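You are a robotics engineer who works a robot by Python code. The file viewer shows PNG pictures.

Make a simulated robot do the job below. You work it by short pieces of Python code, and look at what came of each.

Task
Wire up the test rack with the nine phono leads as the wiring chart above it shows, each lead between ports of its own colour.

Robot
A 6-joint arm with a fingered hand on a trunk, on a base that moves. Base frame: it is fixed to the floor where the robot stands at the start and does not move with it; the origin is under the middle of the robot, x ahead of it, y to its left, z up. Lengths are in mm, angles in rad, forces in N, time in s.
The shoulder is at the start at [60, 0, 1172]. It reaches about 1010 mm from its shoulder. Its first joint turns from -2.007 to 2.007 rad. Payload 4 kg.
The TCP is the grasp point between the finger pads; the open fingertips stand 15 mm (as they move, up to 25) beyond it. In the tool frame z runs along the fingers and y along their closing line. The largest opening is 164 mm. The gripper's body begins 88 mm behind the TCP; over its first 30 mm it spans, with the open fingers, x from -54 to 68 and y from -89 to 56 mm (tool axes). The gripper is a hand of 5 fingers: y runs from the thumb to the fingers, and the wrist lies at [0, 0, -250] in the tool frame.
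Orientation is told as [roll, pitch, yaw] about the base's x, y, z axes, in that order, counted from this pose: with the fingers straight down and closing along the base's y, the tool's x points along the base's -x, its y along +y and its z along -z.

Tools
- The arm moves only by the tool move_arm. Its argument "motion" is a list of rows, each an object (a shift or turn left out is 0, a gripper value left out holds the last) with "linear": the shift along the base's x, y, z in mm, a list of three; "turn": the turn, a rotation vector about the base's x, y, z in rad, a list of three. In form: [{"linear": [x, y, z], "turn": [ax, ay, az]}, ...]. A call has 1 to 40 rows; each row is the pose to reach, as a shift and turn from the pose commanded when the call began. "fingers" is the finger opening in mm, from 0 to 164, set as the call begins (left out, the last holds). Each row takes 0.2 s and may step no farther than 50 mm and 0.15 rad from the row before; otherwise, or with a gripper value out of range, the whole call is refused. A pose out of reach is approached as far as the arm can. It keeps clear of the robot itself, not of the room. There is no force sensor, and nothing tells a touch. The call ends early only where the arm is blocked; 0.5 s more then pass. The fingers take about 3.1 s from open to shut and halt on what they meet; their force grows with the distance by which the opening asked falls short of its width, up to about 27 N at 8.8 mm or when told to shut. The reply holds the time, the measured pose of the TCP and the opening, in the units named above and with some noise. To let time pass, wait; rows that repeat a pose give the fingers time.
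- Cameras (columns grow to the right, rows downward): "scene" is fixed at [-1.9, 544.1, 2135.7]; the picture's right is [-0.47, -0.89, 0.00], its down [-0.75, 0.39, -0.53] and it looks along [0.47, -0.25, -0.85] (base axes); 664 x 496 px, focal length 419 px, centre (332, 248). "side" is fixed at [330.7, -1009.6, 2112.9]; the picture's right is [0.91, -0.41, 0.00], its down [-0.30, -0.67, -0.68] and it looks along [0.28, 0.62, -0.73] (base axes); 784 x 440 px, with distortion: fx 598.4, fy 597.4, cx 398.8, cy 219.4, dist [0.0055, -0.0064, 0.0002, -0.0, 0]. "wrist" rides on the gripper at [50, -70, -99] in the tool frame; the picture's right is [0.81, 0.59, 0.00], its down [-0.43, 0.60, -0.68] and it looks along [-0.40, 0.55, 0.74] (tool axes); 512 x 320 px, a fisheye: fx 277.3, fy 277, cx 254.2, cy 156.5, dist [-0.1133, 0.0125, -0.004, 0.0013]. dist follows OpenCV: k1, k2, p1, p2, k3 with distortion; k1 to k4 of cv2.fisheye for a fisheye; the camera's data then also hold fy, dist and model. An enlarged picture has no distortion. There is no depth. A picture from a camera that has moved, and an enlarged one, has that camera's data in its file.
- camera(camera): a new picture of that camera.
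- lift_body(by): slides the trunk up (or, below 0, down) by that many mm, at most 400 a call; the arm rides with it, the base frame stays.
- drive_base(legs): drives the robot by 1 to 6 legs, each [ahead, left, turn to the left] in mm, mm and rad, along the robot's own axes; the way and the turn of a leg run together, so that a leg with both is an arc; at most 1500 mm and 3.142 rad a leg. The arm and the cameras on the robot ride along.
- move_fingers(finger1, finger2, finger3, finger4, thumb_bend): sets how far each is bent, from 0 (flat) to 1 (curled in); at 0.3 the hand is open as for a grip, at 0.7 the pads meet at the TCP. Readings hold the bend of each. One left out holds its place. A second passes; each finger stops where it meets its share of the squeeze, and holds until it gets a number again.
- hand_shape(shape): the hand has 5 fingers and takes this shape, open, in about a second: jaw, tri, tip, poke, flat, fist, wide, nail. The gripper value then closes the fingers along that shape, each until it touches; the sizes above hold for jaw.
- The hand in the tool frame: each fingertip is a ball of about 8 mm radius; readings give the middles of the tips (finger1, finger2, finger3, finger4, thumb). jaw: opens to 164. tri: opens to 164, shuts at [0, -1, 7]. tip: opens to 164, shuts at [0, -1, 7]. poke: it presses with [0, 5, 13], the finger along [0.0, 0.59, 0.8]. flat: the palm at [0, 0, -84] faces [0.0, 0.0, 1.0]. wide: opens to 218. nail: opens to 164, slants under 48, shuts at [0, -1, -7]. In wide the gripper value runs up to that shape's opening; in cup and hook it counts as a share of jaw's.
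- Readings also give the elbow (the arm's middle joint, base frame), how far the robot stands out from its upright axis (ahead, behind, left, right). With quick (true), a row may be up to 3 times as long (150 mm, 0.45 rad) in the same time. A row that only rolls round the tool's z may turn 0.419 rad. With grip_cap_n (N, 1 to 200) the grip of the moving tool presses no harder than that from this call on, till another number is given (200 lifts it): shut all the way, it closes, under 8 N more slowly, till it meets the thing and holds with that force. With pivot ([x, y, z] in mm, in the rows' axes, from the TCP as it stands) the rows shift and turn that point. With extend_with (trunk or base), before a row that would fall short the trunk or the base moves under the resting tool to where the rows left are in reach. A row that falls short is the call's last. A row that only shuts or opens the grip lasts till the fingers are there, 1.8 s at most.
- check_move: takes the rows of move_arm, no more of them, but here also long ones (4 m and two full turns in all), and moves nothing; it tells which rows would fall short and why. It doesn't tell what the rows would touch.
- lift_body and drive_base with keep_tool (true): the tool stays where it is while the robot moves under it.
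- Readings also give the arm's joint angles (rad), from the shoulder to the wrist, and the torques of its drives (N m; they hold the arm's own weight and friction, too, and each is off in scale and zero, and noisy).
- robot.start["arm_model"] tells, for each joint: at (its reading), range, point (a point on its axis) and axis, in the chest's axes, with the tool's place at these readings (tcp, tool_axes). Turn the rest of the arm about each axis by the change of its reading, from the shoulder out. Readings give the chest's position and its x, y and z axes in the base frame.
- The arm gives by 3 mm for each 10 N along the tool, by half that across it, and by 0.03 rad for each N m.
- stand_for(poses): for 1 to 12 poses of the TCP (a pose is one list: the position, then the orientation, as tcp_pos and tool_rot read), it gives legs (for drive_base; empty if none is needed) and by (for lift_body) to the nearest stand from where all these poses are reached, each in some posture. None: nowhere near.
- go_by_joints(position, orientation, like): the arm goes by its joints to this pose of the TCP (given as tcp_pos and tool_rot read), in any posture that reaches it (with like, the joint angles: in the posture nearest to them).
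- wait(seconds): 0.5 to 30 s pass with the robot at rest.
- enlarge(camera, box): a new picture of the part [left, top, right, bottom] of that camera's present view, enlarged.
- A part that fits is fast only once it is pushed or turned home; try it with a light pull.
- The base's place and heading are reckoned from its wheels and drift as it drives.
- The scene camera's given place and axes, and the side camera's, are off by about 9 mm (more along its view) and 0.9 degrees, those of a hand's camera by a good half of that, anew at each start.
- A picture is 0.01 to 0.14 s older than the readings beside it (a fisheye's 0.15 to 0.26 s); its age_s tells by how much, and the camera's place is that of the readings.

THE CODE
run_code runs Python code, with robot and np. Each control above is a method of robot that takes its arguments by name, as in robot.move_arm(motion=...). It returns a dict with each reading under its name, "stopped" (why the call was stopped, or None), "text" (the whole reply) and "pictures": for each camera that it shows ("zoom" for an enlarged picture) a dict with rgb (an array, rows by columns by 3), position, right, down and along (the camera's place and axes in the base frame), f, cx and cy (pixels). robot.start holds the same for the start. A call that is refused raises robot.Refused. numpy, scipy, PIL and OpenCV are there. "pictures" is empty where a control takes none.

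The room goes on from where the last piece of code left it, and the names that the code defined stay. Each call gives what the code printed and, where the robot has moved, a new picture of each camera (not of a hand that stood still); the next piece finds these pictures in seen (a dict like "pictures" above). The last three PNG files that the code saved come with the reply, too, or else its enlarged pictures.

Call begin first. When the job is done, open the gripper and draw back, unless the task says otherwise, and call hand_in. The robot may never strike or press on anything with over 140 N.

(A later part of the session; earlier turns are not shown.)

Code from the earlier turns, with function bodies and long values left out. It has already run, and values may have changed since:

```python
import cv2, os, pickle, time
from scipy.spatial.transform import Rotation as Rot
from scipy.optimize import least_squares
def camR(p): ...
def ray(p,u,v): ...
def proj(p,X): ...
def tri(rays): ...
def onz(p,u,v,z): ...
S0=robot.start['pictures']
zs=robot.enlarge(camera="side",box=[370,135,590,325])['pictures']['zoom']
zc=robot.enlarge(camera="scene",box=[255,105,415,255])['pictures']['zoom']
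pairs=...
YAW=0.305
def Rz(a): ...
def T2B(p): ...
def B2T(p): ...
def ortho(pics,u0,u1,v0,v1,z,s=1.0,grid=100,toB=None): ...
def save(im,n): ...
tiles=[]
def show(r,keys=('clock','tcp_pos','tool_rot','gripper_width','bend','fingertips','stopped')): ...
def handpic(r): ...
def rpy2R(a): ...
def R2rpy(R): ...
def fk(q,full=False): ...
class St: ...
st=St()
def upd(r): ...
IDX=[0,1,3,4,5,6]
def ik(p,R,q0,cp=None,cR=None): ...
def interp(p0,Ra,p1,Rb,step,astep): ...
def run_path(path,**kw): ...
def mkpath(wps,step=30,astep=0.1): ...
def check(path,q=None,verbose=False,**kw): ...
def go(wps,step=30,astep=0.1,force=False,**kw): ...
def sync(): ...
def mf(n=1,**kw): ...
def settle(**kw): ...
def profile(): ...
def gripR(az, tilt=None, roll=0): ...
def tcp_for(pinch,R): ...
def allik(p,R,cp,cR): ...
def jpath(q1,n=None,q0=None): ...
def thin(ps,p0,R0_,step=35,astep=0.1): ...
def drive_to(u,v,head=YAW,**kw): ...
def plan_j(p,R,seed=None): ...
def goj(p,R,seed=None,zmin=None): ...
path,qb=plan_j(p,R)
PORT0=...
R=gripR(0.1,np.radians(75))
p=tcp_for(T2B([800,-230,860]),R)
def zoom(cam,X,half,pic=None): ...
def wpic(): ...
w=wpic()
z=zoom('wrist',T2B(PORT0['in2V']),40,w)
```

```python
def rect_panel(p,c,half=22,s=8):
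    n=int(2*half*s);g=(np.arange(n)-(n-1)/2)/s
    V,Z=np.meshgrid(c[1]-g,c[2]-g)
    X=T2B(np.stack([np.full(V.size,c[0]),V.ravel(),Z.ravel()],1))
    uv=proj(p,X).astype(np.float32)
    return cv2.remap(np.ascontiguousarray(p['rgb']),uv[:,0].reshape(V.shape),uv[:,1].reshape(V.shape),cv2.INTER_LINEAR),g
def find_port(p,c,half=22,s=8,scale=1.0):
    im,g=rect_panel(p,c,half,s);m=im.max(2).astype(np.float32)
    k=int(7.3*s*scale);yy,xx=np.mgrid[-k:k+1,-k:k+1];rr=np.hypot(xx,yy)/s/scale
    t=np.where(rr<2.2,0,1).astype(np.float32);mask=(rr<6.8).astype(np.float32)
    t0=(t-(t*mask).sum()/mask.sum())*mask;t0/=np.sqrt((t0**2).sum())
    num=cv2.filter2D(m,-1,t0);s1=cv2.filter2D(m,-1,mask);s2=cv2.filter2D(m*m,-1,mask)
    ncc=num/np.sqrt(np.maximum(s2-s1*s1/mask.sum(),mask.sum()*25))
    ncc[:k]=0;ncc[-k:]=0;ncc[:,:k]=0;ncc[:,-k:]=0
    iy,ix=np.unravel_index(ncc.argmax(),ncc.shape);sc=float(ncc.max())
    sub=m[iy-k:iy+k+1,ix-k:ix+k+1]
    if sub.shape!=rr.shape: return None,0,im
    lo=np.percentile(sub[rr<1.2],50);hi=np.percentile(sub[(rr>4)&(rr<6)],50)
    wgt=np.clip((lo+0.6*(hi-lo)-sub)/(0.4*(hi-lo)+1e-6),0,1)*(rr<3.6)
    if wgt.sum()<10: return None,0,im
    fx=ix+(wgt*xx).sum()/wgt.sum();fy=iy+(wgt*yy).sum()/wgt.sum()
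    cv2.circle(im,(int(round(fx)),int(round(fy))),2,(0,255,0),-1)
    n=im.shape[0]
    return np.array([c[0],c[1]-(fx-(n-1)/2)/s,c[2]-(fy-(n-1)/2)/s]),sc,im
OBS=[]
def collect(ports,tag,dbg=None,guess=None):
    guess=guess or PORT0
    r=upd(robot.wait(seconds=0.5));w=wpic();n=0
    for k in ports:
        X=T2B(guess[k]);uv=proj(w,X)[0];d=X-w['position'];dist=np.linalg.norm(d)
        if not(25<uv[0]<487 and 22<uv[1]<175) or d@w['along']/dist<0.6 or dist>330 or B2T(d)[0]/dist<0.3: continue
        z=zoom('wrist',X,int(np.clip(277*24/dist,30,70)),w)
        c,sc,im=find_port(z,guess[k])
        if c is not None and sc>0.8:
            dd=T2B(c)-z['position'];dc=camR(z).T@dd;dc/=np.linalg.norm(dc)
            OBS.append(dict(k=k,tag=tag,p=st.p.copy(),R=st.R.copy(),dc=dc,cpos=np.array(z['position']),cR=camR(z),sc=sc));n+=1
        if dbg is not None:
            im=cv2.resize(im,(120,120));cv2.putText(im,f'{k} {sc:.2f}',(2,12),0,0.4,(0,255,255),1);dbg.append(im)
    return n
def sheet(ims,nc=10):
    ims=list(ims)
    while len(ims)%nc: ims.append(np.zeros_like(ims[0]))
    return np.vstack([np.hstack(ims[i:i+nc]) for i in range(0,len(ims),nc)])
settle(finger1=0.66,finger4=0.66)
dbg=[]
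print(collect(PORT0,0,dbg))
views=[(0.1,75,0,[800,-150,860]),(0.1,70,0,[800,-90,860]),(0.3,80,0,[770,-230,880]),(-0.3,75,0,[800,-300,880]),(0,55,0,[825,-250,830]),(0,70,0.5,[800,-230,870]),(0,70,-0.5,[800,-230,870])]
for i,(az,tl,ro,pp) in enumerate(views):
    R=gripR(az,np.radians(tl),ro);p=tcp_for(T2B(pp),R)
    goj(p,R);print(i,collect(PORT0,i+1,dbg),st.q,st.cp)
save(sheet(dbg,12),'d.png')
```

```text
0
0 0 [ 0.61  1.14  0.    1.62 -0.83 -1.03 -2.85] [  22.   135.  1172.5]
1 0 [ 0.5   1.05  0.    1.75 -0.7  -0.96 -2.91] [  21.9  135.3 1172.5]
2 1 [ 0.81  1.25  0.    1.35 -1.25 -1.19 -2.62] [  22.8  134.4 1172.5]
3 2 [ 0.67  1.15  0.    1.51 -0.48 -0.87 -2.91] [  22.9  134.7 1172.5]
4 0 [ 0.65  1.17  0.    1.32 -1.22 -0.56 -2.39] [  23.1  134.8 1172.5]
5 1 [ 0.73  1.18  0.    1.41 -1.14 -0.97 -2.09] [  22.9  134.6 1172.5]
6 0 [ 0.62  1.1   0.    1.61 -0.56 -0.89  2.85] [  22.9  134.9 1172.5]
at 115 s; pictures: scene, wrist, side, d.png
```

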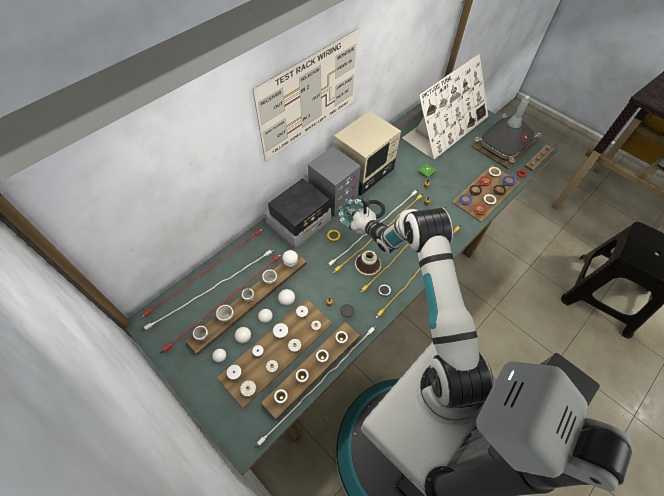

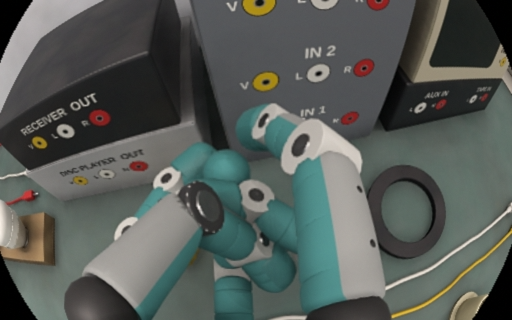

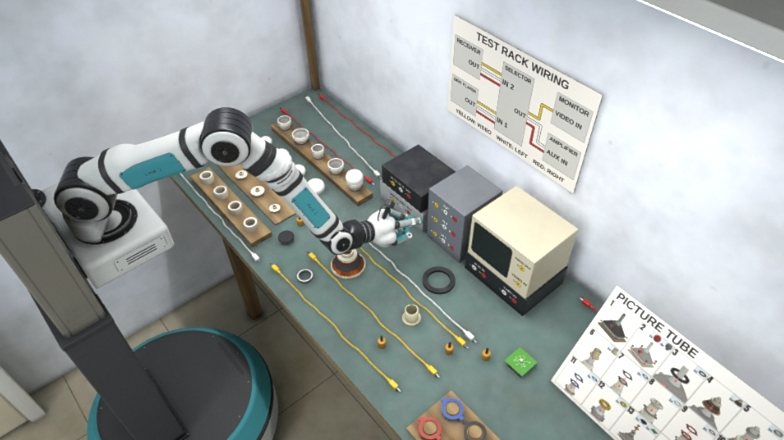

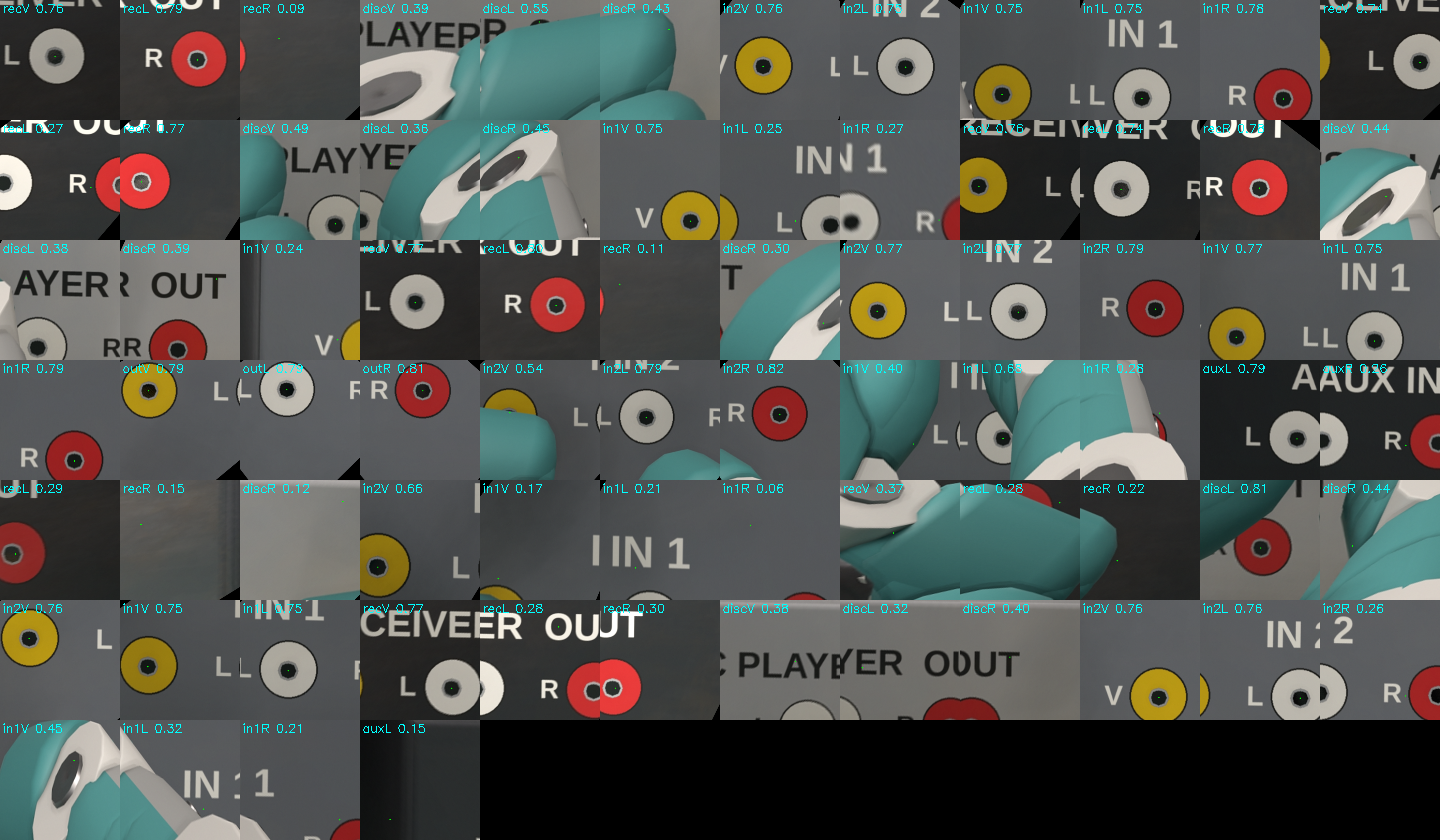

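```python
w=wpic()
man={'in2V':(265,81),'in2L':(318,73),'in2R':(363,68),'recV':(39,144),'recL':(66,131),'recR':(99,118),'discR':(139,166),'in1R':(349,118),'auxL':(419,106),'outV':(258,3)}
def f(x): return np.concatenate([proj(w,T2B(PORT0[k]+x))[0]-v for k,v in man.items()])
s=least_squares(f,np.zeros(3));print(s.x,s.fun)
PORT1={k:v+s.x for k,v in PORT0.items()}
a=robot.enlarge(camera='scene',box=[290,220,510,385])['pictures']['zoom']['rgb']
save(np.hstack([tiles[3]['rgb'],a]),'d.png')
```

```text
[-24.53  -2.12  12.32] [ 0.06 -0.1  -0.88 -0.66  0.52  0.05  1.14 -0.8  -0.98  0.49  1.46  0.37  0.56  0.36  0.17  0.32  0.25  2.18 -0.95 -1.34]
at 115 s; pictures: d.png
```

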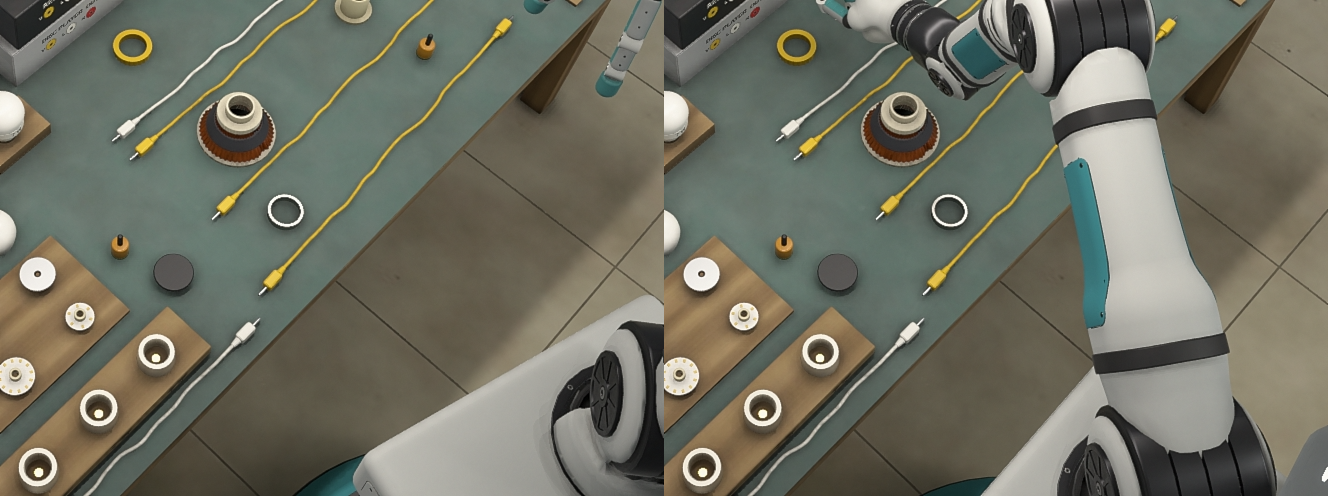

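```python
def goj(p,R,seed=None,zmin=None,maxj=1.6):
    path,qb=plan_j(p,R,seed)
    assert np.abs(qb-st.q).max()<maxj,('big joint change',st.q,qb)
    zs_=min(a[2] for a,b in path)
    zmin=min(st.cmdp[2],p[2])-25 if zmin is None else zmin
    assert zs_>zmin,(zs_,zmin)
    r=run_path(path)
    if np.abs(st.q-qb).max()>0.15: print('posture differs',st.q,qb)
    return r
def collect(ports,tag,dbg=None,guess=None,store=None):
    store=OBS if store is None else store
    r=upd(robot.wait(seconds=0.5));w=wpic();n=0
    for k in ports:
        X=T2B(guess[k]);uv=proj(w,X)[0];d=X-w['position'];dist=np.linalg.norm(d)
        if not(25<uv[0]<487 and 20<uv[1]<175) or d@w['along']/dist<0.6 or dist>330 or B2T(d)[0]/dist<0.3: continue
        if uv[1]>100 and 230<uv[0]<385 or uv[1]>140 and 110<uv[0]<385: continue
        z=zoom('wrist',X,int(np.clip(277*24/dist,30,70)),w)
        c,sc,im=find_port(z,guess[k])
        if c is not None and sc>0.72:
            dd=T2B(c)-z['position'];dc=camR(z).T@dd;dc/=np.linalg.norm(dc)
            store.append(dict(k=k,tag=tag,p=st.p.copy(),R=st.R.copy(),dc=dc,cpos=np.array(z['position']),cR=camR(z),sc=sc));n+=1
        if dbg is not None:
            im=cv2.resize(im,(100,100));cv2.putText(im,f'{k} {sc:.2f}',(2,12),0,0.4,(0,255,255),1);dbg.append(im)
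    return n
OBS=[];dbg=[]
print(collect(PORT1,0,dbg,PORT1))
go([(st.cmdp+T2B([-40,0,60]),None)])
print(collect(PORT1,1,dbg,PORT1))
go([(st.cmdp+T2B([-60,0,120]),None)])
R=gripR(0.2,np.radians(65),0.2);p=tcp_for(T2B([700,-230,1040]),R)
print(allik(p,R,st.cp,st.cR))
goj(p,R,seed=[0.7,0.8,0,1.6,-1.2,-0.9,-2.3],maxj=7)
views=[(0.2,65,0.2,[770,-230,900]),(0.1,70,0.1,[780,-150,880]),(0.1,70,0.1,[780,-90,880]),(0.1,60,0.1,[785,-100,840]),(0.3,75,0,[750,-230,890]),(-0.3,72,0.1,[780,-300,890]),(0,60,0,[790,-280,840]),(0,70,0.6,[780,-230,890]),(-0.1,65,0.1,[780,-390,860])]
for i,(az,tl,ro,pp) in enumerate(views):
    R=gripR(az,np.radians(tl),ro);p=tcp_for(T2B(pp),R)
    goj(p,R);print(i,collect(PORT1,i+2,dbg,PORT1),st.q,st.cp)
save(sheet(dbg,14),'d.png')
```

```text
9
9
[(array([0.87, 0.68, 0.  , 1.74, 1.57, 0.99, 1.03]), np.float64(0.42358697186165173)), (array([ 0.87,  0.68,  0.  ,  1.74, -1.57, -0.99, -2.12]), np.float64(0.42351193897701855))]
0 8 [ 0.79  1.07  0.    1.45 -1.44 -0.94 -2.23] [  21.7  134.6 1172.6]
1 5 [ 0.64  1.03  0.    1.7  -0.93 -0.95 -2.69] [  21.7  135.  1172.6]
2 6 [ 0.53  0.99  0.    1.82 -0.78 -0.98 -2.79] [  22.   136.4 1172.3]
3 5 [ 0.53  1.02  0.    1.73 -0.9  -0.77 -2.67] [  22.1  136.4 1172.3]
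4 9 [ 0.83  1.15  0.    1.45 -1.32 -1.13 -2.6 ] [  23.3  135.  1171.6]
5 7 [ 0.7   1.08  0.    1.58 -0.57 -0.84 -2.77] [  23.4  135.3 1171.6]
6 8 [ 0.74  1.16  0.    1.38 -1.17 -0.69 -2.5 ] [  23.6  135.1 1171.6]
7 4 [ 0.77  1.13  0.    1.47 -1.18 -1.03 -2.  ] [  23.4  135.1 1171.6]
8 7 [ 0.87  1.29  0.    1.1  -1.33 -0.75 -2.21] [  23.5  134.7 1171.6]
at 150 s; pictures: scene, wrist, side, d.png
```

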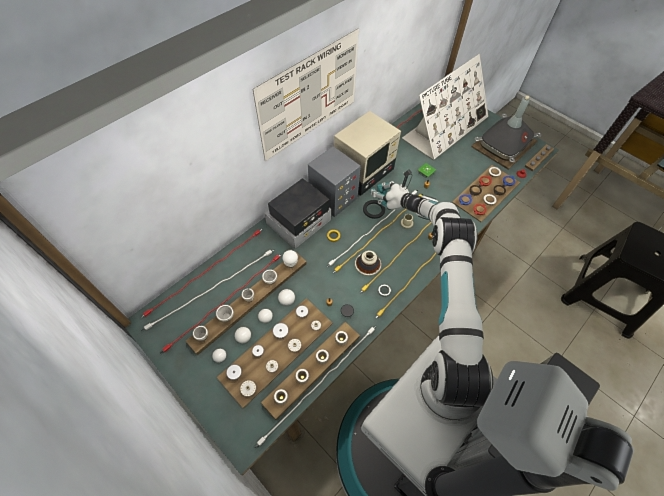

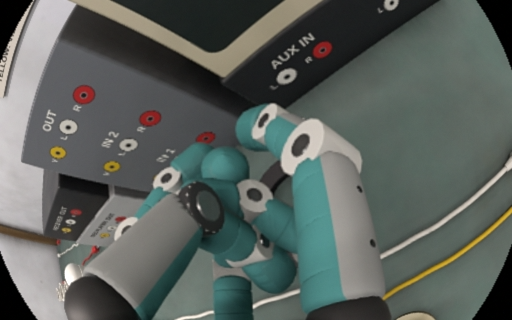

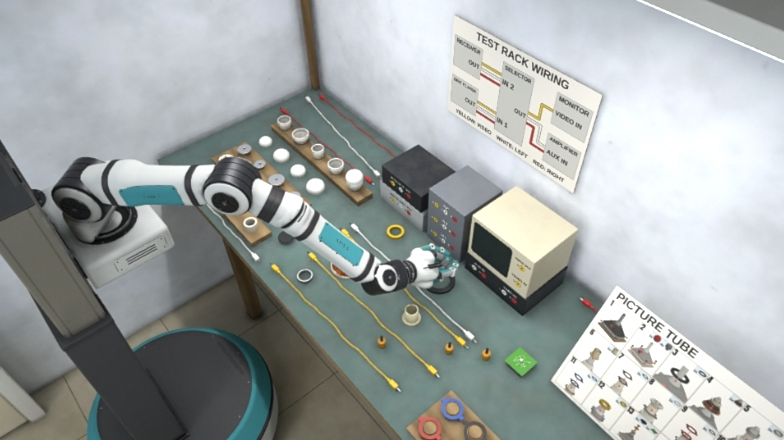

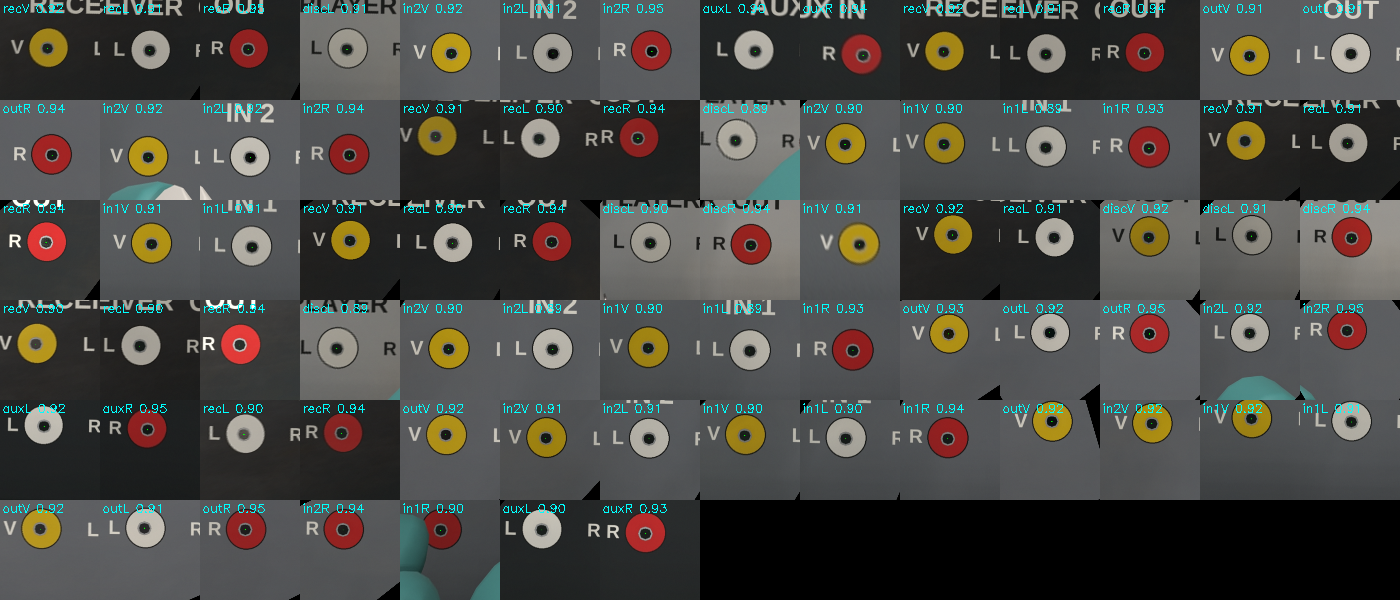

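```python
rel=[(o['R'].T@(o['cpos']-o['p']),Rot.from_matrix(o['R'].T@o['cR']).as_rotvec()) for o in OBS]
print(np.mean([a for a,b in rel],0),np.std([a for a,b in rel],0),np.std([b for a,b in rel],0)*1000)
HP0=np.mean([a for a,b in rel],0);HR0=Rot.from_rotvec(np.mean([b for a,b in rel],0)).as_matrix()
def ba(obs,nominal=False):
    keys=sorted({o['k'] for o in obs})
    def un(x): return HP0+x[:3],Rot.from_rotvec(x[3:6]/200).as_matrix()@HR0,{k:x[6+3*i:9+3*i] for i,k in enumerate(keys)}
    def f(x):
        hp,hR,PP=un(x);res=[]
        for o in obs:
            Rt=o['cR']@HR0.T;pt=o['cpos']-Rt@HP0
            c=pt+Rt@hp;d=Rt@hR@o['dc'];v=T2B(PP[o['k']])-c
            res.append(v-d*(v@d))
        res.append([0.01*(PP[k][0]-850) for k in keys])
        return np.concatenate(res)
    x0=np.r_[np.zeros(6),np.concatenate([PORT1[k] for k in keys])]
    s=least_squares(f,x0,loss='soft_l1',f_scale=0.5)
    return un(s.x),s
(HP,HR,PP),s=ba(OBS)
print(HP,s.x[3:6]/200*1000)
for k,v in PP.items(): print(k,v,v-PORT0[k],sum(o['k']==k for o in OBS))
e=np.linalg.norm(s.fun[:3*len(OBS)].reshape(-1,3),axis=1)
for t in range(11): print(t,e[[o['tag']==t for o in OBS]])
J=s.jac;print(np.sqrt(np.diag(np.linalg.pinv(J.T@J)))[:9]*e.mean())
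```

```text
[ 52.13 -69.56 -99.25] [0.96 0.56 0.6 ] [0.78 1.67 1.3 ]
[ 59.77 -69.68 -95.51] [  2.37  11.83 -13.4 ]
auxL [ 850.14 -421.23  795.28] [-24.69 -11.    22.37] 3
auxR [ 849.87 -457.46  795.08] [-25.99 -11.75  22.67] 3
discL [ 852.77 -108.79  796.12] [-22.29 -14.46  17.5 ] 5
discR [ 845.91 -145.97  804.13] [-28.81 -15.11  25.17] 2
discV [850.   -75.89 801.1 ] [-25.71 -17.07  21.61] 1
in1L [ 850.64 -295.77  799.59] [-24.12 -12.13  19.25] 5
in1R [ 849.8  -332.13  800.06] [-24.78 -12.24  20.35] 4
in1V [ 849.98 -260.24  800.78] [-25.23 -13.45  21.42] 6
in2L [ 851.34 -296.11  859.02] [-22.38 -12.7   16.02] 5
in2R [ 850.38 -331.88  859.61] [-23.23 -11.46  18.31] 4
in2V [ 850.31 -259.94  860.31] [-23.8  -12.17  17.15] 6
outL [ 850.07 -295.92  919.57] [-23.51 -11.95  17.16] 3
outR [ 849.71 -331.85  919.64] [-23.81 -11.72  17.33] 3
outV [ 850.15 -259.98  919.93] [-24.51 -11.87  16.8 ] 5
recL [ 851.9  -108.78  866.84] [-22.71 -14.29  15.39] 8
recR [ 851.37 -144.64  866.88] [-23.27 -13.09  16.67] 7
recV [852.61 -72.78 866.68] [-22.38 -14.01  15.8 ] 7
0 [0.27 0.44 0.57 0.26 0.41 0.45 0.52 0.91 1.03]
1 [0.45 0.39 0.34 0.46 0.34 0.31 0.27 0.22 0.11]
2 [0.18 0.17 0.21 0.39 0.65 0.35 0.53 0.82]
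3 [0.84 0.79 0.79 1.12 0.78]
4 [0.17 0.23 0.22 0.62 0.61 0.44]
5 [0.69 0.67 0.   0.62 0.61]
6 [0.31 0.45 0.5  0.37 0.81 0.38 0.76 0.92 0.57]
7 [1.05 0.67 0.62 0.39 0.73 0.7  0.71]
8 [0.23 0.13 0.39 0.3  0.77 0.29 0.18 0.08]
9 [1.7  1.39 1.49 1.58]
10 [0.1  0.4  0.33 0.33 0.19 0.54 0.54]
[0.58 0.75 0.69 0.46 0.52 0.28 1.12 0.67 0.95]
at 150 s; pictures: none, as the robot has not moved
```

```python
for t in range(11):
    oo=[i for i,o in enumerate(OBS) if o['tag']==t]
    print(t,np.mean([rel[i][0] for i in oo],0),np.std([rel[i][0] for i in oo],0),(Rot.from_rotvec(rel[oo[0]][1])*Rot.from_matrix(HR0).inv()).as_rotvec()*1000,np.std([rel[i][1] for i in oo],0)*1000)
def ba2(obs,src,hp_prior=None):
    keys=sorted({o['k'] for o in obs})
    def un(x): return HP0+x[:3],Rot.from_rotvec(x[3:6]/200).as_matrix()@HR0,{k:x[6+3*i:9+3*i] for i,k in enumerate(keys)}
    def f(x):
        hp,hR,PP=un(x);res=[]
        for o in obs:
            if src=='cam': Rt=o['cR']@HR0.T;pt=o['cpos']-Rt@HP0
            else: Rt,pt=o['R'],o['p']
            c=pt+Rt@hp;d=Rt@hR@o['dc'];v=T2B(PP[o['k']])-c
            res.append(v-d*(v@d))
        res.append([0.01*(PP[k][0]-850) for k in keys])
        return np.concatenate(res)
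    x0=np.r_[np.zeros(6),np.concatenate([PORT1[k] for k in keys])]
    s=least_squares(f,x0,loss='soft_l1',f_scale=0.5)
    return un(s.x),s
(HPb,HRb,PPb),s=ba2(OBS,'tool')
print(HPb,s.x[3:6]/200*1000)
for k,v in PPb.items(): print(k,v)
e=np.linalg.norm(s.fun[:3*len(OBS)].reshape(-1,3),axis=1)
for t in range(11): print(t,e[[o['tag']==t for o in OBS]])
for i in range(4):
    r=upd(robot.wait(seconds=0.5));w=wpic();print(st.p,r['tool_rot'],w['position'],w['along']*1000,r['chest position'],r['robot x, y, heading'])
```

```text
0 [ 53.13 -69.23 -98.07] [0. 0. 0.] [ 1.71 -2.14  1.55] [0. 0. 0.]
1 [ 50.95 -69.96 -99.41] [0. 0. 0.] [-0.3   1.1  -0.26] [0. 0. 0.]
2 [ 50.8  -69.44 -99.56] [0. 0. 0.] [-0.66  0.37  1.3 ] [0. 0. 0.]
3 [ 52.16 -68.54 -99.02] [0. 0. 0.] [-0.31  0.39 -0.88] [0. 0. 0.]
4 [ 52.49 -69.3  -99.37] [0. 0. 0.] [ 0.73  1.36 -0.26] [0. 0. 0.]
5 [ 53.39 -70.89 -98.99] [0. 0. 0.] [ 0.52 -1.07  0.32] [0. 0. 0.]
6 [ 51.08 -69.49 -99.5 ] [0. 0. 0.] [-1.57  2.06 -0.91] [0. 0. 0.]
7 [ 52.9  -69.23 -98.83] [0. 0. 0.] [0.17 0.98 0.57] [0. 0. 0.]
8 [  52.83  -69.6  -100.47] [0. 0. 0.] [ 0.41 -0.91 -3.07] [0. 0. 0.]
9 [ 51.17 -70.76 -99.25] [0. 0. 0.] [-1.23 -2.55 -0.31] [0. 0. 0.]
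10 [ 52.96 -69.32 -99.12] [0. 0. 0.] [ 0.25 -0.89  1.77] [0. 0. 0.]
[ 61.77 -70.32 -92.9 ] [ -4.24   1.48 -10.59]
auxL [ 850.72 -420.33  794.95]
auxR [ 850.62 -456.36  794.71]
discL [ 853.55 -107.47  794.61]
discR [ 846.77 -144.86  802.69]
discV [850.   -74.6  799.07]
in1L [ 853.21 -295.49  797.77]
in1R [ 850.61 -331.69  800.22]
in1V [ 853.01 -259.52  798.36]
in2L [ 851.34 -296.19  859.35]
in2R [ 850.65 -331.78  859.5 ]
in2V [ 851.59 -260.5   859.35]
outL [ 850.21 -296.48  919.64]
outR [ 850.25 -332.15  919.42]
outV [ 850.64 -260.97  919.45]
recL [ 853.24 -108.2   866.05]
recR [ 853.03 -144.24  866.08]
recV [853.31 -72.37 866.18]
0 [0.32 0.24 0.26 0.16 0.64 0.52 0.53 0.02 0.06]
1 [0.29 0.6  0.74 0.12 0.08 0.08 0.38 0.48 0.4 ]
2 [0.37 0.4  0.5  0.25 0.31 0.56 0.6  0.07]
3 [0.3  0.24 0.3  0.64 0.52]
4 [0.1  0.05 0.15 0.24 0.25 0.15]
5 [0.73 0.95 0.   0.47 0.26]
6 [0.42 0.41 0.28 0.39 0.43 0.49 0.53 0.63 0.59]
7 [0.21 0.19 0.14 0.14 0.18 0.33 0.34]
8 [0.78 0.58 0.73 0.12 0.09 0.26 0.38 0.15]
9 [0.26 0.12 0.37 0.4 ]
10 [0.7  0.18 0.18 0.13 0.45 0.3  0.29]
[ 853.4 -140.3  859.4] [-1.134, -0.099, 1.777] [ 807.1 -214.4  958.4] [ 327.8  556.5 -763.6] [23.5, 134.7, 1171.6] [22.6, 133.2, 0.307]
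[ 853.4 -140.3  859.4] [-1.134, -0.099, 1.777] [ 807.1 -214.4  958.4] [ 327.8  556.4 -763.5] [23.5, 134.7, 1171.6] [22.6, 133.2, 0.307]
[ 853.4 -140.3  859.4] [-1.134, -0.099, 1.777] [ 807.1 -214.4  958.4] [ 327.8  556.4 -763.5] [23.5, 134.7, 1171.6] [22.6, 133.2, 0.307]
[ 853.4 -140.3  859.4] [-1.134, -0.099, 1.777] [ 807.1 -214.4  958.4] [ 327.9  556.4 -763.5] [23.5, 134.7, 1171.6] [22.6, 133.2, 0.307]
at 152 s; pictures: scene, wrist, side
```

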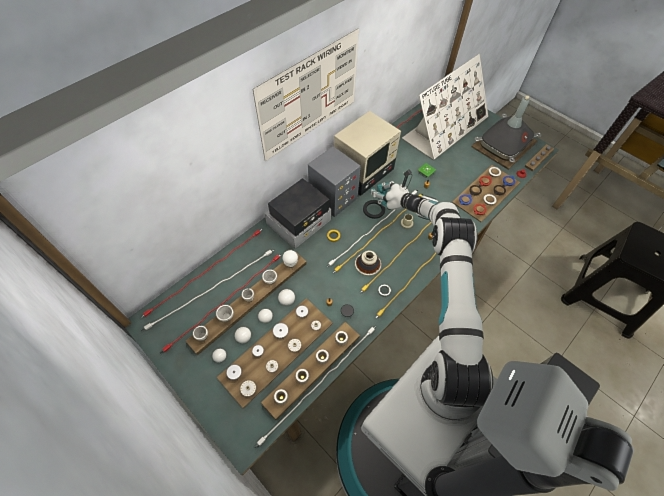

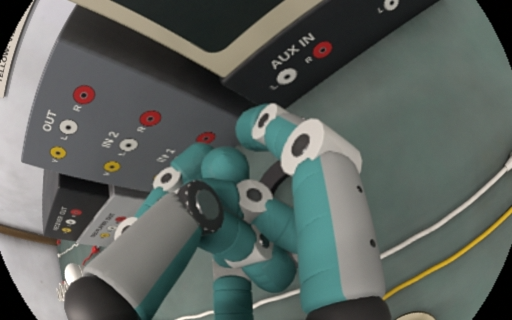

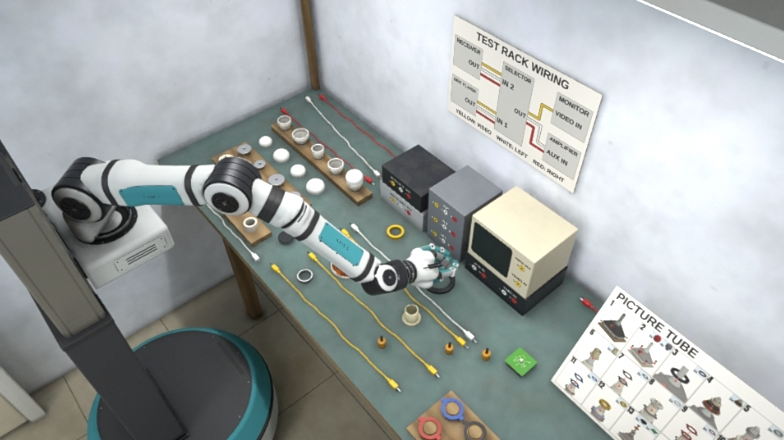

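```python
def avgpose(p,R,cpos,cR):
    Rt=cR@HR0.T;pt=cpos-Rt@HP0
    Rm=Rot.from_matrix([R,Rt]).mean().as_matrix()
    # average at the camera's place
    c=0.5*((p+R@HP0)+cpos)
    return c-Rm@HP0,Rm
def ba3(obs):
    keys=sorted({o['k'] for o in obs});tags=sorted({o['tag'] for o in obs});nk=len(keys)
    poses={o['tag']:avgpose(o['p'],o['R'],o['cpos'],o['cR']) for o in obs}
    def un(x): return HP0+x[:3],Rot.from_rotvec(x[3:6]/200).as_matrix()@HR0,{k:np.array([x[6]+x[7]*(x[8+2*i]+250)/100,x[8+2*i],x[9+2*i]]) for i,k in enumerate(keys)},x[8+2*nk:].reshape(-1,6)
    def f(x):
        hp,hR,PP,dd=un(x);res=[]
        Rs={t:Rot.from_rotvec(dd[i,3:]*0.001).as_matrix()@poses[t][1] for i,t in enumerate(tags)}
        for o in obs:
            i=tags.index(o['tag']);Rt=Rs[o['tag']];pt=poses[o['tag']][0]+dd[i,:3]*0.45
            c=pt+Rt@hp;d=Rt@hR@o['dc'];v=T2B(PP[o['k']])-c
            res.append((v-d*(v@d))/0.1)
        res.append(dd.ravel());res.append(x[:3]/5)
        return np.concatenate(res)
    x0=np.r_[np.zeros(6),850,0,np.concatenate([PP[k][1:] for k in keys]),np.zeros(6*len(tags))]
    s=least_squares(f,x0)
    return un(s.x),s
(HP,HR,PORT,dd),s=ba3(OBS)
print(HP,s.x[3:6]/200*1000,s.x[6:8]);print(dd)
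for k,v in PORT.items(): print(k,v)
e=np.linalg.norm(s.fun[:3*len(OBS)].reshape(-1,3),axis=1)*0.1;print(e.mean(),e.max())
J=s.jac;print(np.sqrt(np.diag(np.linalg.pinv(J.T@J)))[:10])
def toolcam(p):
    q=dict(p);q['position']=HP;q['right'],q['down'],q['along']=HR.T;return q
def worldcam(p):
    pt,Rt=avgpose(st.p,st.R,np.array(p['position']),camR(p))
    q=dict(p);q['position']=pt+Rt@HP;q['right'],q['down'],q['along']=(Rt@HR).T;return q
def ballring(p,c,r):
    d=c-p['position'];d/=np.linalg.norm(d);a=np.cross(d,[0,0,1]);a/=np.linalg.norm(a);b=np.cross(d,a)
    t=np.linspace(0,6.283,40)[:,None];return proj(p,c+r*(np.cos(t)*a+np.sin(t)*b))
z=robot.enlarge(camera='wrist',box=[150,70,330,230])['pictures']['zoom'];im=z['rgb'].copy();tc=toolcam(z)
t2=dict(tc);t2['position']=HP0;t2['right'],t2['down'],t2['along']=HR0.T
for i in (0,2,3):
    cv2.polylines(im,[ballring(tc,st.tips[i],9).astype(np.int32)],True,(255,255,0),1)
    cv2.polylines(im,[ballring(t2,st.tips[i],9).astype(np.int32)],True,(255,0,0),1)
save(im,'d.png');print(st.tips)
```

```text
[ 60.77 -71.12 -94.49] [ -4.49  10.78 -13.31] [851.72   1.3 ]
[[-0.56 -1.03 -0.64  0.07  0.49 -0.27]
 [ 0.25  0.69  0.06  0.18  0.07 -0.19]
 [ 0.19 -0.24  1.21  0.29  0.06  0.12]
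 [-0.21 -1.15  1.59 -0.32 -0.35 -0.13]
 [ 0.71  1.34 -0.35  0.16 -0.42  0.29]
 [-0.33 -0.97  0.24 -0.08  0.06 -0.23]
 [-0.5   1.34 -0.56  0.44  0.72 -0.33]
 [-0.22  0.4   0.73 -0.56 -0.42  0.32]
 [-0.12 -0.78 -0.28 -0.2  -0.2   0.35]
 [-0.18  0.27 -1.46  0.29  0.43  0.02]
 [ 0.98  0.13 -0.52 -0.43 -0.17  0.01]]
auxL [ 849.48 -421.85  796.02]
auxR [ 849.01 -457.81  796.1 ]
discL [ 853.56 -108.74  795.19]
discR [ 853.09 -144.77  795.24]
discV [854.02 -72.73 795.19]
in1L [ 851.11 -296.89  799.68]
in1R [ 850.64 -332.88  799.81]
in1V [ 851.58 -260.88  799.61]
in2L [ 851.11 -296.78  859.69]
in2R [ 850.64 -332.79  859.76]
in2V [ 851.58 -260.77  859.58]
outL [ 851.11 -296.69  919.7 ]
outR [ 850.64 -332.7   919.79]
outV [ 851.58 -260.68  919.64]
recL [ 853.56 -108.62  866.23]
recR [ 853.09 -144.68  866.33]
recV [854.03 -72.57 866.19]
0.024748871138418903 0.07219931698820699
[0.48 0.63 0.82 0.19 0.3  0.29 1.02 0.2  0.59 0.63]
[[ 14.9  -5.1   6.8]
 [ -7.1 -12.9 -32. ]
 [  4.2 -11.2 -14.6]
 [-15.5  -5.    6.8]
 [  0.5  30.5 -49.7]]
at 152 s; pictures: d.png
```

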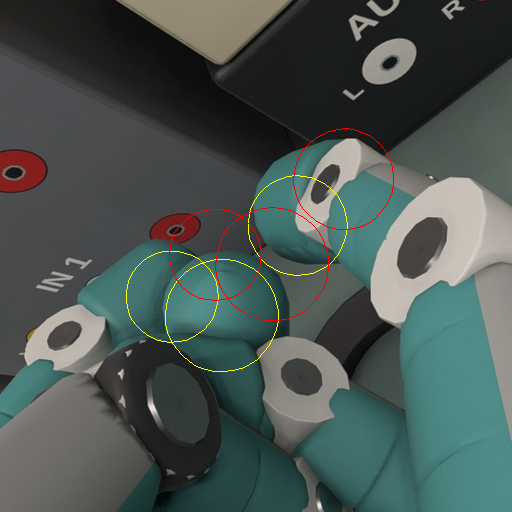

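```python
PB={k:T2B(v) for k,v in PORT.items()}
YAW=0.305-0.013;RT=Rz(YAW);T0=np.zeros(3)
def T2B(p): return np.array(p,float)@RT.T+T0
def B2T(p): return (np.array(p,float)-T0)@RT
def TV(v): return np.array(v,float)@RT.T
PORT={k:B2T(v) for k,v in PB.items()}
for k,v in PORT.items(): print(k,v)
# fixed cameras in the bench frame
def fit_fixed():
    ks=[k for k in pairs if k in PORT];ex=[k for k in pairs if k in('vin','vout','tapeL','tapeR')]
    def cams(x):
        out=[]
        for i,p in enumerate((zs,zc)):
            q=dict(p);q['position']=B2T(p['position'])+x[6*i:6*i+3]
            q['right'],q['down'],q['along']=(Rot.from_rotvec(x[6*i+3:6*i+6]/1000).as_matrix()@RT.T@camR(p)).T;out.append(q)
        return out
    def f(x):
        cs=cams(x);res=[]
        for k in ks:
            for c,uv in zip(cs,pairs[k]): res.append((proj(c,PORT[k])[0]-uv)/0.5)
        for j,k in enumerate(ex):
            for c,uv in zip(cs,pairs[k]): res.append((proj(c,[U0,*x[12+2*j:14+2*j]])[0]-uv)/0.5)
        res.append(x[:12]/np.array([12]*3+[15]*3+[12]*3+[15]*3))
        return np.concatenate(res)
    s=least_squares(f,np.r_[np.zeros(12),np.concatenate([PORT0[k][1:] for k in ex])])
    print(s.x,np.abs(s.fun).mean());return cams(s.x),{k:np.array([U0,*s.x[12+2*j:14+2*j]]) for j,k in enumerate(ex)}
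U0=float(np.mean([v[0] for v in PORT.values()]))
(cs,cc),exp_=fit_fixed();PORT.update(exp_);print(exp_)
FIX={'side':(cs['position'],camR(cs)),'scene':(cc['position'],camR(cc))}
def fixcam(name,p):
    q=dict(p);q['position']=FIX[name][0];q['right'],q['down'],q['along']=FIX[name][1].T;return q
def benchcam(p):   # wrist picture in the bench frame
    q=worldcam(p);q['position']=B2T(q['position']);q['right'],q['down'],q['along']=(RT.T@camR(q)).T;return q
for k in ('ringY','ringB','selbot','seltopFL','seltopFR'):
    a,b=pairs[k];print(k,*tri([ray(cs,*a),ray(cc,*b)]))
ID=lambda x:x
save(ortho([fixcam('scene',t) for t in [S0['scene']]+tiles],300,1150,-1250,750,766,0.8,toB=ID),'o.png')
```

```text
auxL [ 854.89 -410.77  796.02]
auxR [ 854.89 -446.74  796.1 ]
discL [854.9  -97.63 795.19]
discR [ 854.9  -133.67  795.24]
discV [854.9  -61.62 795.19]
in1L [ 854.89 -285.8   799.68]
in1R [ 854.89 -321.79  799.81]
in1V [ 854.89 -249.79  799.61]
in2L [ 854.89 -285.69  859.69]
in2R [ 854.89 -321.71  859.76]
in2V [ 854.89 -249.68  859.58]
outL [ 854.89 -285.6   919.7 ]
outR [ 854.89 -321.62  919.79]
outV [ 854.89 -249.59  919.64]
recL [854.9  -97.52 866.23]
recR [ 854.9  -133.58  866.33]
recV [854.9  -61.46 866.19]
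[   0.33   -0.43   -0.88    0.15    4.44    1.66   -8.3    14.13   -0.3   -16.37    1.24  -13.77 -559.46  869.87 -559.21  934.07 -523.19  797.15 -559.14
  796.38] 0.5576072851075089
{'vin': array([ 854.89, -559.46,  869.87]), 'vout': array([ 854.89, -559.21,  934.07]), 'tapeL': array([ 854.89, -523.19,  797.15]), 'tapeR': array([ 854.89, -559.14,  796.38])}
ringY [ 790.74 -147.81  770.33] [0.3883693099056178, 0.3883693099052966]
ringB [ 767.96 -361.85  768.94] [0.3031760838571438, 0.30317608385745004]
selbot [ 853.87 -358.54  771.08] [1.951809949496549, 1.9518099494967749]
seltopFL [ 855.89 -216.    958.72] [0.21682088181891826, 0.2168208818185943]
seltopFR [ 854.42 -354.04  954.71] [0.4255348975186278, 0.4255348975184017]
at 152 s; pictures: o.png
```

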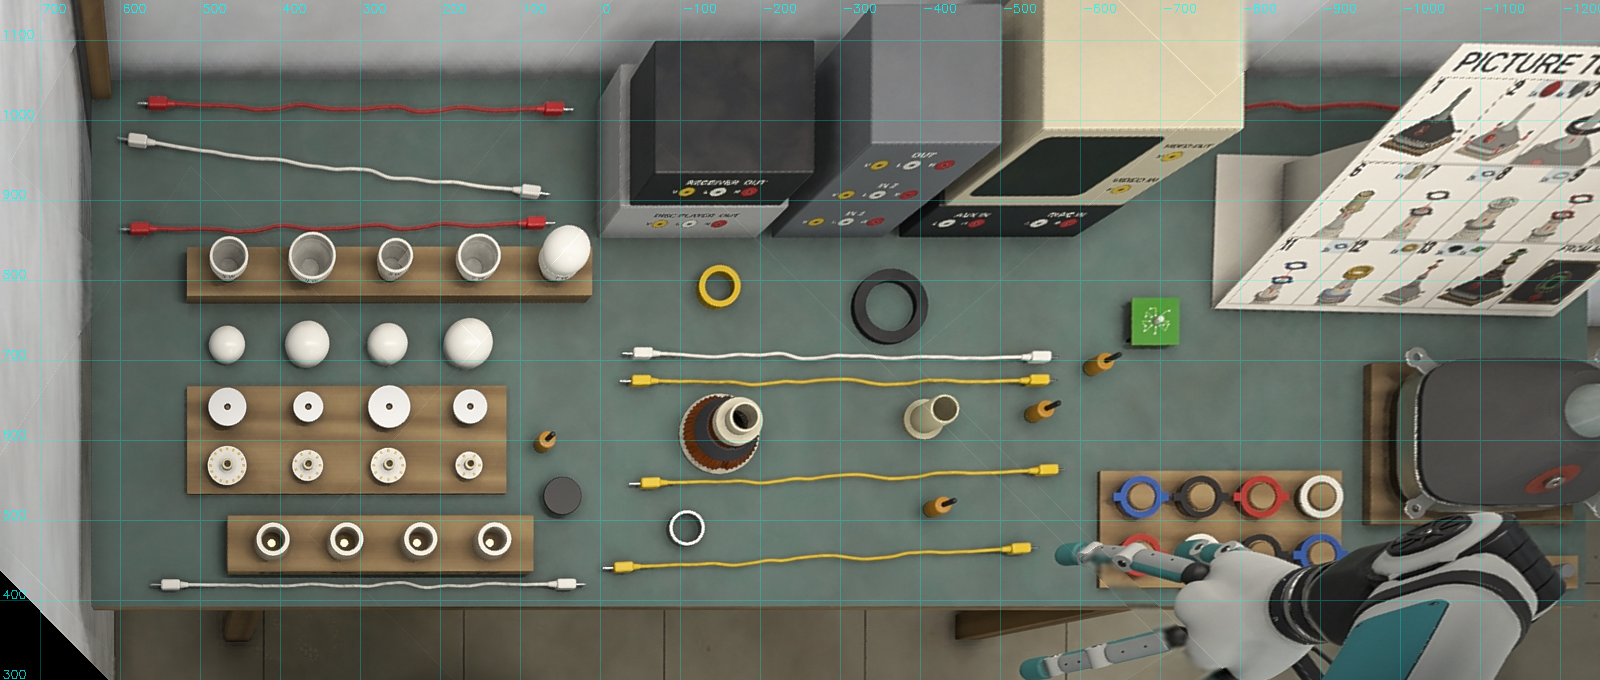

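```python
MAP0=ortho([fixcam('scene',t) for t in [S0['scene']]+tiles],300,1150,-1250,750,766,0.8,toB=ID)
ZT=760.
def hand_spheres(rt=22):
    S=[]
    def chain(pts,phi):
        c,s=np.cos(np.radians(phi)),np.sin(np.radians(phi))
        for (a,b) in zip(pts[:-1],pts[1:]):
            for t in np.linspace(0,1,4):
                r,z,rad=np.array(a)*(1-t)+np.array(b)*t;S.append([r*c,r*s,z,rad])
    for phi in (-18,198): chain([(rt,7,8.5),(rt+14,-9,9),(46+(rt-15)*0.6,-43,11),(47,-93,11)],phi)
    chain([(-12,-14,9.5),(14,-17,9),(40,-42,11),(47,-93,11)],126)
    chain([(-14,-31,9.5),(10,-27,9),(38,-42,11),(47,-93,11)],54)
    chain([(-30,-48,10),(-5,-40,10),(22,-46,12),(47,-93,11)],270)
    for a in range(0,360,30):
        for z in (-105,-120): S.append([40*np.cos(np.radians(a)),40*np.sin(np.radians(a)),z,17])
    for z,r in ((-150,36),(-180,38),(-215,45),(-250,52)): S.append([0,0,z,r])
    S.append([60,-78,-106,19]);S.append([48,-60,-120,12])
    return np.array(S,float)
BOX={'disc':(855,1030,-195,-2,895),'sel':(855,1030,-356,-214,960),'mon':(855,1040,-595,-375,975),'wall':(1058,1300,-2000,2000,2500),'lwall':(0,1300,630,900,2500),
'cupboard':(772,836,10,516,782),'discboard':(532,666,115,516,775),'sockboard':(432,503,84,466,782),'ringboard':(415,560,-925,-622,785),'green':(718,778,-724,-664,785),'tube':(490,700,-1250,-950,900),'signfoot':(765,957,-1180,-766,765),'sign':(757,900,-1180,-766,1030),'table':(392,1060,-1250,635,ZT)}
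CYL={'yokeB':(609,-150,51,775),'yokeM':(609,-150,42,795),'yokeT':(609,-150,26,817),'sleeve':(626,-403,17,808),'sleeveB':(626,-403,26,766),'pot1':(515,-417,13,802),'pot2':(633,-545,13,802),'pot3':(692,-618,13,802),'pot4':(596,70,13,802),'cap':(528,48,24,772),'ringW':(489,-108,23,772),'ringY':(790,-148,27,771),'ringB':(767,-361,48,770),
'bulb':(808,60,32,855),'cup2':(808,163,28,822),'cup3':(808,262,24,822),'cup4':(808,363,30,822),'cup5':(808,460,25,822),'d1':(716,170,32,800),'d2':(716,268,26,795),'d3':(716,366,29,798),'d4':(716,465,24,792),'s1':(468,138,22,815),'s2':(468,228,22,815),'s3':(468,317,22,815),'s4':(468,407,22,815)}
def clearance(p,R,rt=22,n=4,skip=()):
    S=hand_spheres(rt);C=B2T(p+S[:,:3]@R.T);rad=S[:,3];out={}
    for k,(u0,u1,v0,v1,zt) in BOX.items():
        d=np.stack([np.maximum(u0-C[:,0],C[:,0]-u1),np.maximum(v0-C[:,1],C[:,1]-v1),C[:,2]-zt],1)
        out[k]=(np.linalg.norm(np.maximum(d,0),axis=1)+np.minimum(d.max(1),0)-rad).min()
    for k,(u,v,r,zt) in CYL.items():
        d=np.stack([np.hypot(C[:,0]-u,C[:,1]-v)-r,C[:,2]-zt],1)
        out[k]=(np.linalg.norm(np.maximum(d,0),axis=1)+np.minimum(d.max(1),0)-rad).min()
    return [(k,round(float(v),1)) for k,v in sorted(out.items(),key=lambda a:a[1]) if k not in skip][:n]
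def pathclear(path,rt=22):
    best={}
    for p,R in path:
        for k,v in clearance(p,R,rt,3): best[k]=min(best.get(k,1e9),v)
    return sorted(best.items(),key=lambda a:a[1])[:3]
def pose(pinch,az,tilt=None,roll=0):
    R=gripR(az,tilt,roll);return tcp_for(T2B(pinch),R),R
for nm,pp,az in [('W3L',(709,-52,769),90),('W3R',(705,-550,769),-90),('Y1L',(675,-52,769),90),('Y1R',(676,-548,769),-90),('Y2L',(547,-62,769),90),('Y2R',(563,-562,769),-90),('Y3L',(441,-29,769),90),('Y3R',(465,-525,769),-90),('W2R',(421,42,769),-90),('R2R',(873,80,769),-90),('W1R',(912,85,769),-90),('R1R',(1014,57,769),-90),('R1L',(1022,555,769),90),('R2L',(864,578,769),90),('discV',(842,-61.6,797),0),('in1V',(842,-250,801),0),('auxL',(842,-411,797),0)]:
    p,R=pose(pp,np.radians(az));print(nm,clearance(p,R),[(q[IDX],round(float(m),2)) for q,m in allik(p,R,st.cp,st.cR) if m>0])
```

```text
W3L [('table', 1.8), ('yokeB', 23.4), ('yokeM', 23.8), ('yokeT', 28.3)] [(array([0.54, 1.37, 0.93, 0.61, 1.3 , 0.73]), 0.11), (array([ 0.54,  1.37,  0.92, -2.53, -1.3 , -2.41]), 0.11)]
W3R [('table', 1.8), ('pot2', 8.3), ('sleeve', 44.0), ('pot3', 45.4)] []
Y1L [('yokeM', -4.5), ('yokeB', -1.3), ('yokeT', 1.4), ('table', 1.8)] [(array([0.57, 1.28, 1.11, 0.62, 1.23, 0.66]), 0.18), (array([ 0.57,  1.28,  1.11, -2.52, -1.23, -2.48]), 0.18)]
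Y1R [('pot2', -13.1), ('table', 1.8), ('sleeve', 24.3), ('sleeveB', 45.5)] []
Y2L [('yokeM', -10.8), ('yokeB', -2.3), ('yokeT', -1.4), ('table', 1.8)] [(array([0.71, 1.08, 1.57, 0.6 , 1.06, 0.42]), 0.35)]
Y2R [('table', 1.8), ('pot2', 3.7), ('pot1', 30.0), ('sleeve', 40.2)] [(array([ 0.88,  1.37,  0.94, -1.05,  0.5 , -1.57]), 0.9), (array([ 0.88,  1.37,  0.94,  2.09, -0.5 ,  1.57]), 0.77)]
Y3L [('table', 1.8), ('ringW', 4.2), ('cap', 66.1), ('yokeM', 87.4)] [(array([0.8 , 0.96, 1.92, 0.62, 0.9 , 0.24]), 0.51)]
Y3R [('table', 1.8), ('pot1', 9.0), ('ringboard', 87.0), ('sleeve', 100.2)] [(array([ 0.96,  1.15,  1.42, -1.63,  0.39, -1.  ]), 0.99), (array([ 0.96,  1.15,  1.42,  1.51, -0.39,  2.14]), 0.86)]
W2R [('sockboard', -11.6), ('s1', -9.4), ('table', 1.8), ('cap', 40.4)] [(array([-0.27,  0.87,  2.32, -1.35,  0.69,  0.08]), 0.25)]
R2R [('cupboard', -4.7), ('bulb', -1.1), ('cup2', 0.2), ('table', 1.8)] []
W1R [('table', 1.8), ('cup2', 28.8), ('cupboard', 29.4), ('bulb', 31.6)] []
R1R [('wall', -14.7), ('table', 1.8), ('disc', 49.0), ('bulb', 105.1)] []
R1L [('wall', -43.0), ('table', 1.8), ('lwall', 65.0), ('cupboard', 131.8)] []
R2L [('cupboard', -6.0), ('cup5', -0.9), ('table', 1.8), ('lwall', 42.0)] []
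discV [('disc', 3.0), ('table', 29.8), ('bulb', 31.5), ('cupboard', 39.8)] [(array([0.34, 1.07, 1.49, 1.99, 0.22, 0.89]), 0.87), (array([ 0.34,  1.07,  1.49, -1.16, -0.22, -2.25]), 0.76)]
in1V [('sel', 3.0), ('disc', 18.8), ('table', 33.8), ('ringB', 51.2)] [(array([0.61, 1.25, 1.08, 1.09, 0.42, 1.61]), 1.0), (array([ 0.61,  1.25,  1.08, -2.05, -0.42, -1.53]), 0.81)]
auxL [('mon', 3.0), ('sel', 18.8), ('ringB', 27.4), ('table', 29.8)] []
at 152 s; pictures: none, as the robot has not moved
```

```python
go([(st.cmdp+TV([-50,0,70]),None)])
settle(finger1=0.6,finger4=0.6)
p,R=pose((709,-75,900),np.radians(90))
path,qb=plan_j(p,R,seed=[0.54,1.2,0,1.0,-2.4,-1.3,-2.4]);print(qb,pathclear(path))
goj(p,R,seed=qb)
VW=[]
for pp in [(709,-75,830),(660+60,-100,800+25),(770,-70,815)]:
    p,R=pose(pp,np.radians(90));print(clearance(p,R))
    go([(p,R)]);upd(robot.wait(seconds=0.5))
    w=wpic();wb=benchcam(w)
    z=zoom('wrist',(709,-52,766),50,wb);VW.append(benchcam(z));print(z['f'])
save(np.hstack([v['rgb'] for v in VW]),'d.png')
```

```text
Traceback (most recent call last):
  File "code24", line 5, in <module>
    path,qb=plan_j(p,R,seed=[0.54,1.2,0,1.0,-2.4,-1.3,-2.4]);print(qb,pathclear(path))
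            ~~~~~~^^^^^^^^^^^^^^^^^^^^^^^^^^^^^^^^^^^^^^^^^^
  File "code14", line 8, in plan_j
    qb,e,m=ik(p,R,seed); assert e<1e-3 and m>0.03,(qb,e,m)
                                ^^^^^^^^^^^^^^^^^
AssertionError: (array([ 0.57,  1.13,  0.  ,  1.03, -2.56, -1.43, -2.35]), np.float64(1.3383429345850955e-15), np.float64(-0.011975906964683647))
at 154 s; pictures: scene, wrist, side
```

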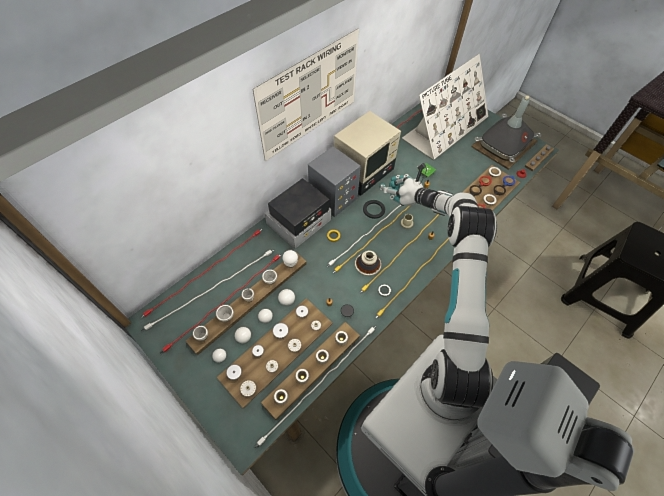

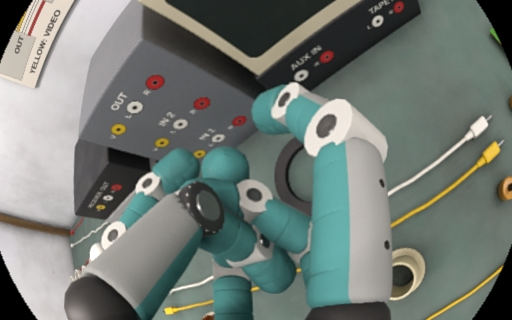

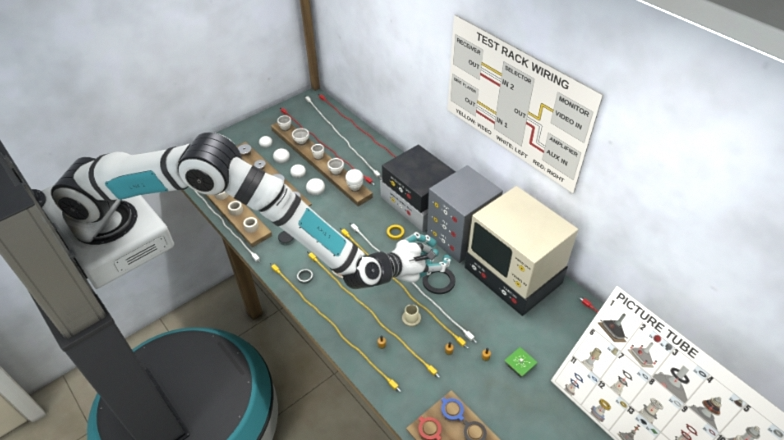

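```python
p,R=pose((709,-70,880),np.radians(75))
path,qb=plan_j(p,R,seed=[0.54,1.2,0,1.0,-2.4,-1.3,-2.4]);print(qb,pathclear(path))
goj(p,R,seed=qb)
VW=[]
for pp,az in [((709,-70,825),85),((760,-60,815),70),((700,-30,830),60)]:
    p,R=pose(pp,np.radians(az));print(clearance(p,R))
    go([(p,R)]);upd(robot.wait(seconds=0.5))
    w=wpic();wb=benchcam(w)
    z=zoom('wrist',(709,-52,766),50,wb);VW.append(benchcam(z));print(z['f'],st.q)
save(np.hstack([v['rgb'] for v in VW]),'d.png')
```

```text
[ 0.59  1.04  0.    1.26 -2.43 -1.2  -2.28] [('sel', 66.5), ('disc', 69.7), ('yokeT', 76.3)]
[('yokeT', 42.3), ('yokeM', 43.6), ('yokeB', 56.9), ('table', 57.8)]
1330.8 [ 0.58  1.23  0.    1.04 -2.51 -1.3  -2.36]
[('disc', 47.3), ('table', 47.8), ('ringY', 48.8), ('cupboard', 68.4)]
1298.8 [ 0.55  1.24  0.    1.04 -2.38 -1.15 -2.19]
[('yokeT', 52.7), ('yokeM', 57.1), ('table', 62.8), ('yokeB', 67.7)]
1309.3 [ 0.56  0.98  0.    1.55 -2.18 -0.9  -2.33]
at 162 s; pictures: scene, wrist, side, d.png
```

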